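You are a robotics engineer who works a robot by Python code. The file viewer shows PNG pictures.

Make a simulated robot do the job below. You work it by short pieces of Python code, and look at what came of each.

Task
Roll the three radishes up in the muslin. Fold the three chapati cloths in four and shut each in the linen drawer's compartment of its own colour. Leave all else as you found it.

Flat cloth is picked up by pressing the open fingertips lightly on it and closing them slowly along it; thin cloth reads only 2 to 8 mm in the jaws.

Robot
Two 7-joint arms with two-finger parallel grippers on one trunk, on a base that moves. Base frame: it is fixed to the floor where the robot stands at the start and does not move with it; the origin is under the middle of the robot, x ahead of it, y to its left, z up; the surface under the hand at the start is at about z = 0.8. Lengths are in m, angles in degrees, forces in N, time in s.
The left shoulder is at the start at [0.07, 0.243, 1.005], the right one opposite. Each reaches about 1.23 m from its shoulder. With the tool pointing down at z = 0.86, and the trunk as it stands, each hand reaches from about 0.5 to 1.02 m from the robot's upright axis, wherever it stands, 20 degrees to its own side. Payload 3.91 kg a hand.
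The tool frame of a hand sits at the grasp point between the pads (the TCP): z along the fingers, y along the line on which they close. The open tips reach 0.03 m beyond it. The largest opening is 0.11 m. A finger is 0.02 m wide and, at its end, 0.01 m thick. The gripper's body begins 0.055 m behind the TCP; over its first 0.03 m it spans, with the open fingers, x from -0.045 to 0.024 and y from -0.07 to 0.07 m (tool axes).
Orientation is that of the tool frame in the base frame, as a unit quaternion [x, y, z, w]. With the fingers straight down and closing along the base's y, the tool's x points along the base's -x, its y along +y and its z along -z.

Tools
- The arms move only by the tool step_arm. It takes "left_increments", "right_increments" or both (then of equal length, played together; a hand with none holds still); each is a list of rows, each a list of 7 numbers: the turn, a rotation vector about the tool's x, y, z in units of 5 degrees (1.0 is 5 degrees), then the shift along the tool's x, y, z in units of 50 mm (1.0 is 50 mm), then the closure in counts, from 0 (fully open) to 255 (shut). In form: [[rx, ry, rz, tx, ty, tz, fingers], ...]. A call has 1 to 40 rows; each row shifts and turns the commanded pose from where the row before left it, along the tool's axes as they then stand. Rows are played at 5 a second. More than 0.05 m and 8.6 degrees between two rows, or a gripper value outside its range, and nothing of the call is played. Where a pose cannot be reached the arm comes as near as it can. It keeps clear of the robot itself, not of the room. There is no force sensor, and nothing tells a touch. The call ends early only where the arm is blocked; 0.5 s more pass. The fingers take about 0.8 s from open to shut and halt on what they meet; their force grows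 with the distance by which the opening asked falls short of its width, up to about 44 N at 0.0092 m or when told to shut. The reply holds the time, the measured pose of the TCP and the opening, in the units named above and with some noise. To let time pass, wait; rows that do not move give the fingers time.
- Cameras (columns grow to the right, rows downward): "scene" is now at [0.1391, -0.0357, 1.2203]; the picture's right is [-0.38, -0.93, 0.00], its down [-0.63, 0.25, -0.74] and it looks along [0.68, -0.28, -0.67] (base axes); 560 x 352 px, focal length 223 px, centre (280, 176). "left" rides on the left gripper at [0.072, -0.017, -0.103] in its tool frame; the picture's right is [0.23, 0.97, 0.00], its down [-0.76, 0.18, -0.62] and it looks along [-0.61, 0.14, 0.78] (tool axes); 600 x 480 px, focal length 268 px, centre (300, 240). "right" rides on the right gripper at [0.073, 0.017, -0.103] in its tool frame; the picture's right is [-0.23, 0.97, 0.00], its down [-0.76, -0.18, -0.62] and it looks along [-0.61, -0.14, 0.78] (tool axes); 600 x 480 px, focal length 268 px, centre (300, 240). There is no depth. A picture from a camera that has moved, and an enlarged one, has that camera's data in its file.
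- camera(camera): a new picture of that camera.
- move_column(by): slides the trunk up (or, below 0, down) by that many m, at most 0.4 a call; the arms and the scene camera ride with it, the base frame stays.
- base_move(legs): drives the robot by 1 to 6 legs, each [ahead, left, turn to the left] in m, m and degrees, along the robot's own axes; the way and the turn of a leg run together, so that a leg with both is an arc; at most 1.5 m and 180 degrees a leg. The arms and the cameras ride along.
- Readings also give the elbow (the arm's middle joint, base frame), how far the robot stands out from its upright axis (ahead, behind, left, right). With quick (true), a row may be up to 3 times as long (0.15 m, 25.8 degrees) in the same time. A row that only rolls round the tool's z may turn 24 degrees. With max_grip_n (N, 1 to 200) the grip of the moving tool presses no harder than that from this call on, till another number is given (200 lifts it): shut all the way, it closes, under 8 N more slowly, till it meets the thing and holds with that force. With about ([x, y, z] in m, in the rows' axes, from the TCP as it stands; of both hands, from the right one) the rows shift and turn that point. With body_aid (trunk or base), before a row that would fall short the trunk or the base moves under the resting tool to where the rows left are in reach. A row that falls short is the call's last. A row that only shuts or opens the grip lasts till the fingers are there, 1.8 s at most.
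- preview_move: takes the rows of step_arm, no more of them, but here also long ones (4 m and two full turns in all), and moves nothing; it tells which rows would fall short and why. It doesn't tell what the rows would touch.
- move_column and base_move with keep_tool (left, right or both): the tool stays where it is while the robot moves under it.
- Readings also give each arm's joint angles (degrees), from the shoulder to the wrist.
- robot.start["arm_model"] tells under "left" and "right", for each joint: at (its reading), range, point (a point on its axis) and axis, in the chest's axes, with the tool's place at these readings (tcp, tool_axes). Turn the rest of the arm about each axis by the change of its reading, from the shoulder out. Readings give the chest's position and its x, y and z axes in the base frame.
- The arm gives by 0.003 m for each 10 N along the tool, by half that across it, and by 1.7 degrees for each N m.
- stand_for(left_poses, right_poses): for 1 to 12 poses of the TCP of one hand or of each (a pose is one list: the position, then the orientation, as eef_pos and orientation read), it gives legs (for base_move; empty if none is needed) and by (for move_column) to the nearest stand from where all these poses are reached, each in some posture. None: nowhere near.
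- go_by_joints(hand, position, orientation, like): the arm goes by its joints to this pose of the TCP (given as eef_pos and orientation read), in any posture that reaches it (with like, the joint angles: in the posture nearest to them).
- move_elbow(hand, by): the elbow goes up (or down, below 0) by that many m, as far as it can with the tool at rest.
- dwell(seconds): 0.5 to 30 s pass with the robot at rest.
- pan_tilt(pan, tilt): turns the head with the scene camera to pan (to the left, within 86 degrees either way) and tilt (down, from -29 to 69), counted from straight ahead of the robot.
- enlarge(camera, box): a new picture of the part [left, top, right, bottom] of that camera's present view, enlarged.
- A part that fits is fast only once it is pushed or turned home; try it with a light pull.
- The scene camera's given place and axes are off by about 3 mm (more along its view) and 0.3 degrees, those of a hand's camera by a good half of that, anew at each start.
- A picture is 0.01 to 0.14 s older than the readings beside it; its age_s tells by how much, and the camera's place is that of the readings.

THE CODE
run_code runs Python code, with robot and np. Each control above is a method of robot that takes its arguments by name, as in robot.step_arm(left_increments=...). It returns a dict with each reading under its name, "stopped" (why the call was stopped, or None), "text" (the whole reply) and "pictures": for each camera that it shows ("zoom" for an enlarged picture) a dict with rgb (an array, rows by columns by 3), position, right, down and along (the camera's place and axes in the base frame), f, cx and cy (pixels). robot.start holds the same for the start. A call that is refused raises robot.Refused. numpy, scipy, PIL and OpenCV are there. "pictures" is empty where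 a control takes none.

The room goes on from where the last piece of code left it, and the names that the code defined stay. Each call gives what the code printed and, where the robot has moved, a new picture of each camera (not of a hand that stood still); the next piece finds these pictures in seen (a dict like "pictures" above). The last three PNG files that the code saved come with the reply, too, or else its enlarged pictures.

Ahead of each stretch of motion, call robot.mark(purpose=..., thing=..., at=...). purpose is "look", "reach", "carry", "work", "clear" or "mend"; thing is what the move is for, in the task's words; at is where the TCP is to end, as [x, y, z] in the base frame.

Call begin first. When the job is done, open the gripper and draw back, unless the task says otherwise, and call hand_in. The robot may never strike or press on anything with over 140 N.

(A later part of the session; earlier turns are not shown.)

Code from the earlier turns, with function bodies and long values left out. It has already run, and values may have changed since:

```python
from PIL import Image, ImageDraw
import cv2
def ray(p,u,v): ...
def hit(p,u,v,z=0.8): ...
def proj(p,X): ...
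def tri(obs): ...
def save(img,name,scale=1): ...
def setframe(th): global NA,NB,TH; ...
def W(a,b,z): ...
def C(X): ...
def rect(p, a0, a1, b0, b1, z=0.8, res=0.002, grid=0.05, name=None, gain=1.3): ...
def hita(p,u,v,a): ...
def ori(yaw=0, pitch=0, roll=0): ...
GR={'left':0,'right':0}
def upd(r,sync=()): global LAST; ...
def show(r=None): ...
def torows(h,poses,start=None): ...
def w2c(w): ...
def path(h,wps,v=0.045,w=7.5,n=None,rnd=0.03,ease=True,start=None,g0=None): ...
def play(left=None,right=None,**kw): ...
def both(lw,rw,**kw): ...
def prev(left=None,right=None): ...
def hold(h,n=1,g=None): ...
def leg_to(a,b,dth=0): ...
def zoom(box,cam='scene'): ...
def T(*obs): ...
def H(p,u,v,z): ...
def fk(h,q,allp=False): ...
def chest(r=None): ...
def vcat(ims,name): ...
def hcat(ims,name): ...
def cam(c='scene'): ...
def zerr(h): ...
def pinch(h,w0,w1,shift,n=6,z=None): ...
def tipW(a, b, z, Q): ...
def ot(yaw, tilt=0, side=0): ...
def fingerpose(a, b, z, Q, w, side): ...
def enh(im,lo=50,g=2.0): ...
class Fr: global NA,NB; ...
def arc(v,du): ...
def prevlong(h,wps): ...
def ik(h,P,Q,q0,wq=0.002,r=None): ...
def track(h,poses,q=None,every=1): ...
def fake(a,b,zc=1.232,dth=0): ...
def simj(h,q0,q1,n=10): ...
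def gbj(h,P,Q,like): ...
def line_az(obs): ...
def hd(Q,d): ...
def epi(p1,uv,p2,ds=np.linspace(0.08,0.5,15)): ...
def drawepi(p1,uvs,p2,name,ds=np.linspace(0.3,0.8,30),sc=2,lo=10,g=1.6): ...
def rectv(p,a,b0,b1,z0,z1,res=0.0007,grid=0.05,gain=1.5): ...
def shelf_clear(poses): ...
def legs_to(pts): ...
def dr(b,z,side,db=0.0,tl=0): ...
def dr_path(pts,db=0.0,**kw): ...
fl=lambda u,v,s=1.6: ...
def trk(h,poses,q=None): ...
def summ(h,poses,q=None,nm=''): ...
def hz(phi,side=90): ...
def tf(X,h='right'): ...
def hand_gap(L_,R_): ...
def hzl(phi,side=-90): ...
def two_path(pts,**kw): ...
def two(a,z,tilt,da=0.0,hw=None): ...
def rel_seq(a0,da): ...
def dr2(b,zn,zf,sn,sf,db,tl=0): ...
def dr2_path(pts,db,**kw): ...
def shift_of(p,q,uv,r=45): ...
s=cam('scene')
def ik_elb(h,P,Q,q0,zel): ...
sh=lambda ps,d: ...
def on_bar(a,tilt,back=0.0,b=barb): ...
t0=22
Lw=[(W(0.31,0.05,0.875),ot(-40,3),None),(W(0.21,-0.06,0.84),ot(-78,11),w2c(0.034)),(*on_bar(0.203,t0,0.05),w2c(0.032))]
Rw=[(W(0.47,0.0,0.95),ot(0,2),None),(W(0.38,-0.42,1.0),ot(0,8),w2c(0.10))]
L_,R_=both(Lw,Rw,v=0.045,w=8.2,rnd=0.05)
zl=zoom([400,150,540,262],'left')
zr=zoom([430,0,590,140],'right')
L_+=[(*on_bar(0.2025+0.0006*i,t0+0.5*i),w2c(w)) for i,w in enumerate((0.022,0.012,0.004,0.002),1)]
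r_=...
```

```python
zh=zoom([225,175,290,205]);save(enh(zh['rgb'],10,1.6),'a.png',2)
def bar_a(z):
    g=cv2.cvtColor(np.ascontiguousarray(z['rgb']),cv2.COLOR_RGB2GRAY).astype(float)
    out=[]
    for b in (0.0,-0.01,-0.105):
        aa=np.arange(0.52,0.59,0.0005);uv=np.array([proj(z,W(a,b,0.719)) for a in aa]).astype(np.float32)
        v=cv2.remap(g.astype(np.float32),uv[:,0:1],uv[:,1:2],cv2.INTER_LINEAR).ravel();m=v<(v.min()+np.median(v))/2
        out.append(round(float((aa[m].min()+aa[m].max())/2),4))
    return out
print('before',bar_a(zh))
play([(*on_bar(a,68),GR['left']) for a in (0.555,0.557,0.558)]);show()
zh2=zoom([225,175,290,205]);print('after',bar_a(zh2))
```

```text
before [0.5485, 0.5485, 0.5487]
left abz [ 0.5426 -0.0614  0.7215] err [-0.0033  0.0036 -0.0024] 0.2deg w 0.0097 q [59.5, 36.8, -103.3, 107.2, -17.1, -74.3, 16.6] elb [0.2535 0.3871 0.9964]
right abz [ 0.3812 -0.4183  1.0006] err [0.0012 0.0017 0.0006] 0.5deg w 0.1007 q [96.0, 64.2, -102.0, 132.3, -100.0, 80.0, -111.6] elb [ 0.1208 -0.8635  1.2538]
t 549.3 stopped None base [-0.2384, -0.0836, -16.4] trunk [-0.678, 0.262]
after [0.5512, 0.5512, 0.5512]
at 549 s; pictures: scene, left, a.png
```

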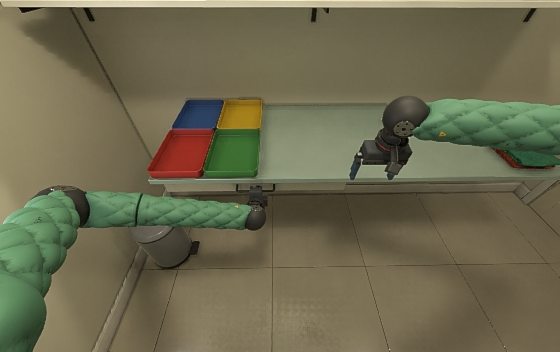

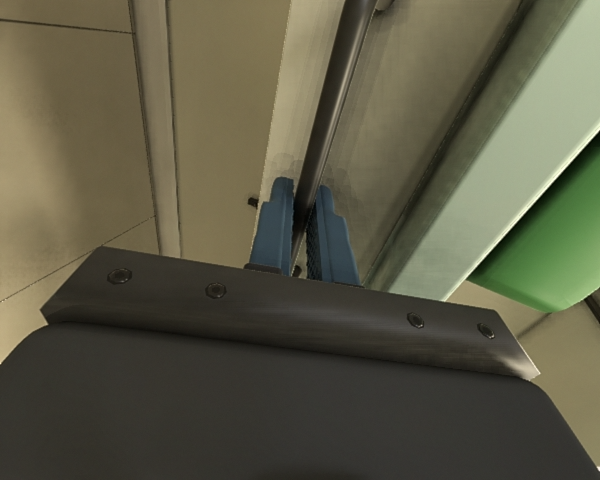

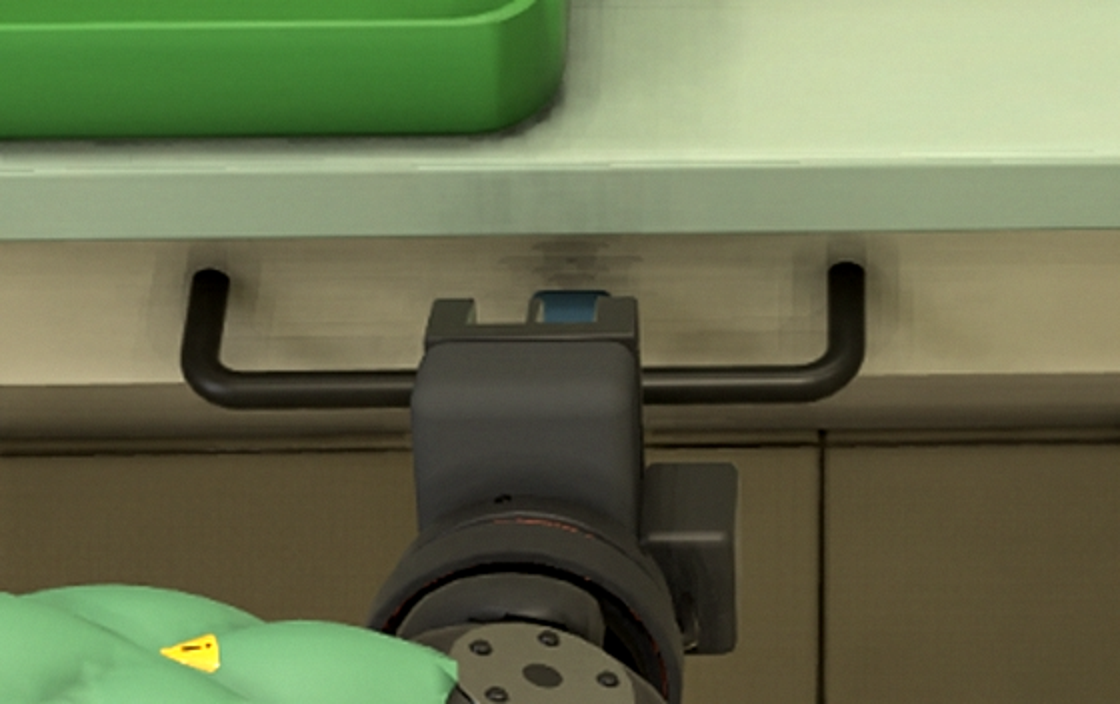

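```python
play([(*on_bar(a,68),GR['left']) for a in (0.561,0.564,0.566)]);show()
zh2=zoom([225,175,290,205]);print('after',bar_a(zh2))
```

```text
left abz [ 0.5454 -0.0635  0.7224] err [-0.0086  0.0015 -0.0015] 0.5deg w 0.0099 q [60.1, 36.5, -103.8, 106.8, -16.5, -74.0, 17.0] elb [0.2579 0.3853 0.9973]
right abz [ 0.3809 -0.4182  1.001 ] err [0.0009 0.0018 0.001 ] 0.5deg w 0.1007 q [96.0, 64.1, -101.9, 132.2, -99.9, 80.0, -111.7] elb [ 0.1208 -0.8635  1.2538]
t 550.2 stopped None base [-0.2385, -0.0835, -16.4] trunk [-0.678, 0.262]
after [0.5512, 0.5512, 0.5517]
at 550 s; pictures: scene, 638_zoom.png
```

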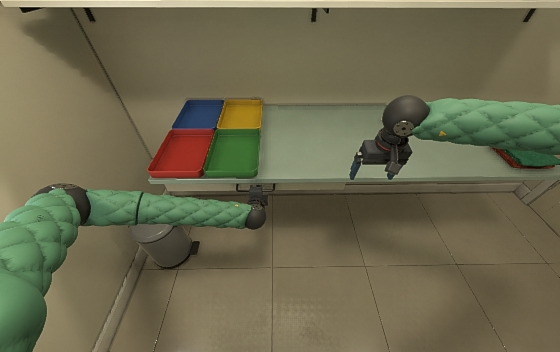

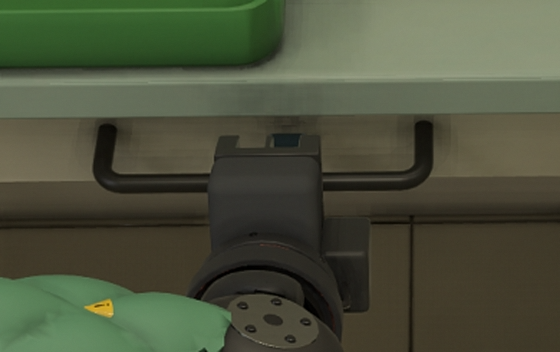

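```python
g4=w2c(0.04)
L_=[(*on_bar(0.562,68),w2c(0.02)),(*on_bar(0.559,68),g4),(*on_bar(0.557,68),g4),(*on_bar(0.555,68),g4)]
st=L_[-1][:2]
L_+=path('left',[(*on_bar(0.553,68,0.07),g4),(W(0.37,0.0,0.86),ot(-80,42),w2c(0.10))],start=st,g0=g4,v=0.035,rnd=0.03)
summ('left',L_);r_=prev(L_)
robot.mark(purpose='clear',thing='linen drawer',at=[float(x) for x in W(0.37,0.0,0.86)])
play(L_,max_grip_n=200);show()
zh2=zoom([225,175,290,205]);print('bar',bar_a(zh2))
zG=zoom([135,80,400,246]);save(enh(zG['rgb'],10,1.5),'zG.png',2)
```

```text
n 12 err 0.000 end [ 65.  51. -97. 137.  18. -85.  13.] q4max 137 q5 -17..18 q6 -85..-73 q7 13..17 step 8 elb [0.2  0.49 1.07]
every row is in reach
left abz [0.3678 0.0003 0.859 ] err [-0.0022  0.0003 -0.001 ] 0.3deg w 0.1004 q [63.9, 51.8, -96.4, 137.9, 16.3, -85.4, 13.0] elb [0.1949 0.4957 1.0706]
right abz [ 0.3816 -0.4182  1.0005] err [0.0016 0.0018 0.0005] 0.5deg w 0.1007 q [95.9, 64.2, -102.0, 132.3, -100.1, 79.9, -111.7] elb [ 0.1203 -0.8621  1.2513]
t 553.1 stopped None base [-0.2384, -0.0836, -16.4] trunk [-0.678, 0.262]
bar [0.552, 0.552, 0.5522]
at 553 s; pictures: scene, left, zG.png
```

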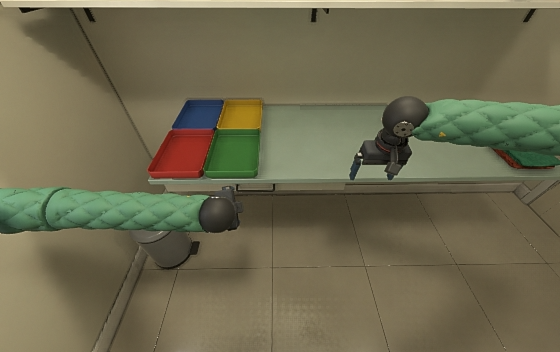

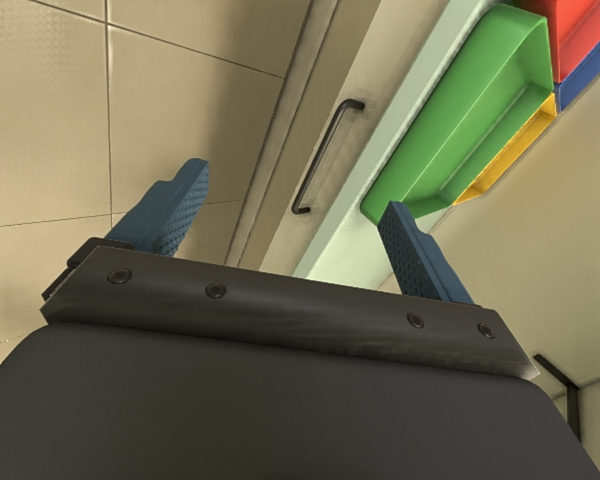

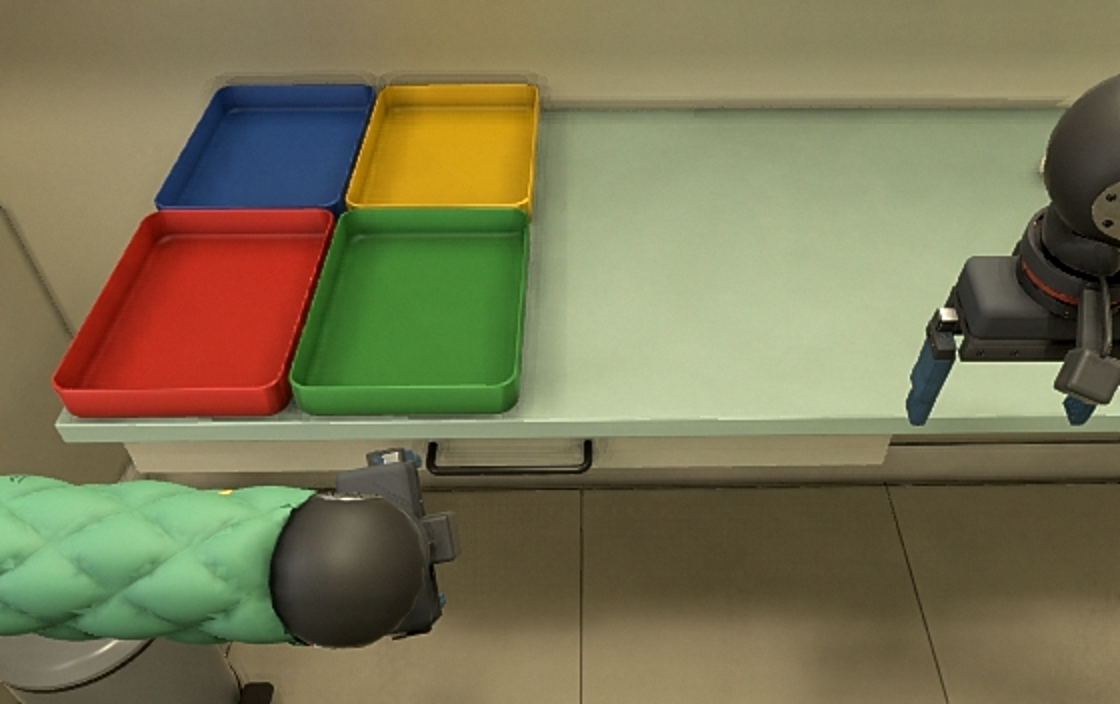

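```python
l=cam('left');s_end=cam('scene');s0=robot.start['pictures']['scene']
zl=zoom([280,85,380,225],'left')
im=Image.fromarray(zl['rgb']);d=ImageDraw.Draw(im);q=[proj(zl,W(0.553,b,0.719)) for b in (0.015,-0.115)];d.line([tuple(p) for p in q],fill='red');
a0=rect(s0,0.5,1.15,-1.45,0.45,z=0.82,res=0.002);a1=rect(s_end,0.5,1.15,-1.45,0.45,z=0.82,res=0.002);a2=rect(s,0.5,1.15,-1.45,0.45,z=0.82,res=0.002)
save(np.vstack([np.array(a0),np.array(a2),np.array(a1)]),'a.png');hcat([s0['rgb'],im],'b.png')
```

```text
at 553 s; pictures: a.png, b.png
```

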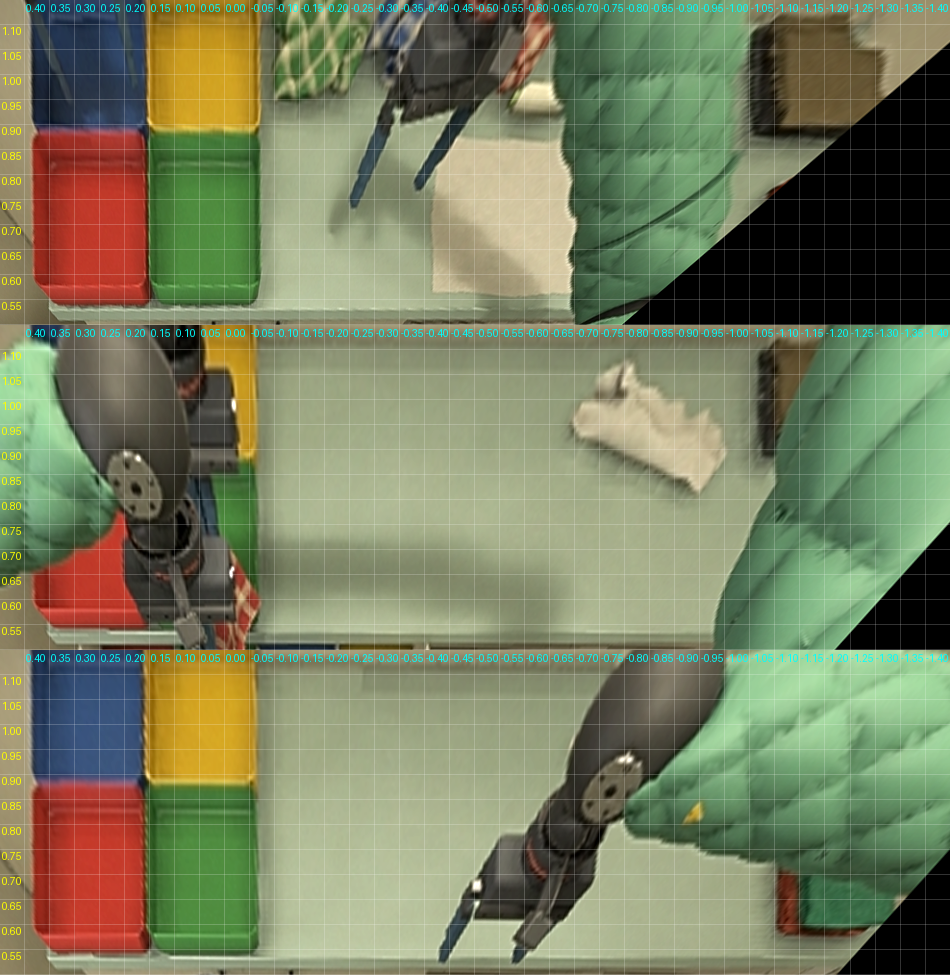

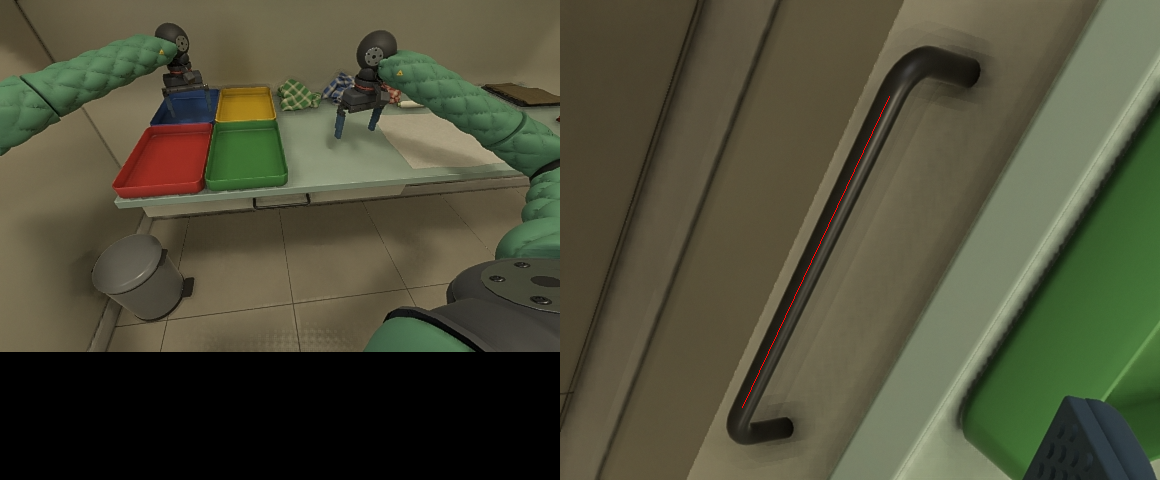

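Request:
hand_in()

```text
Handed in.
```

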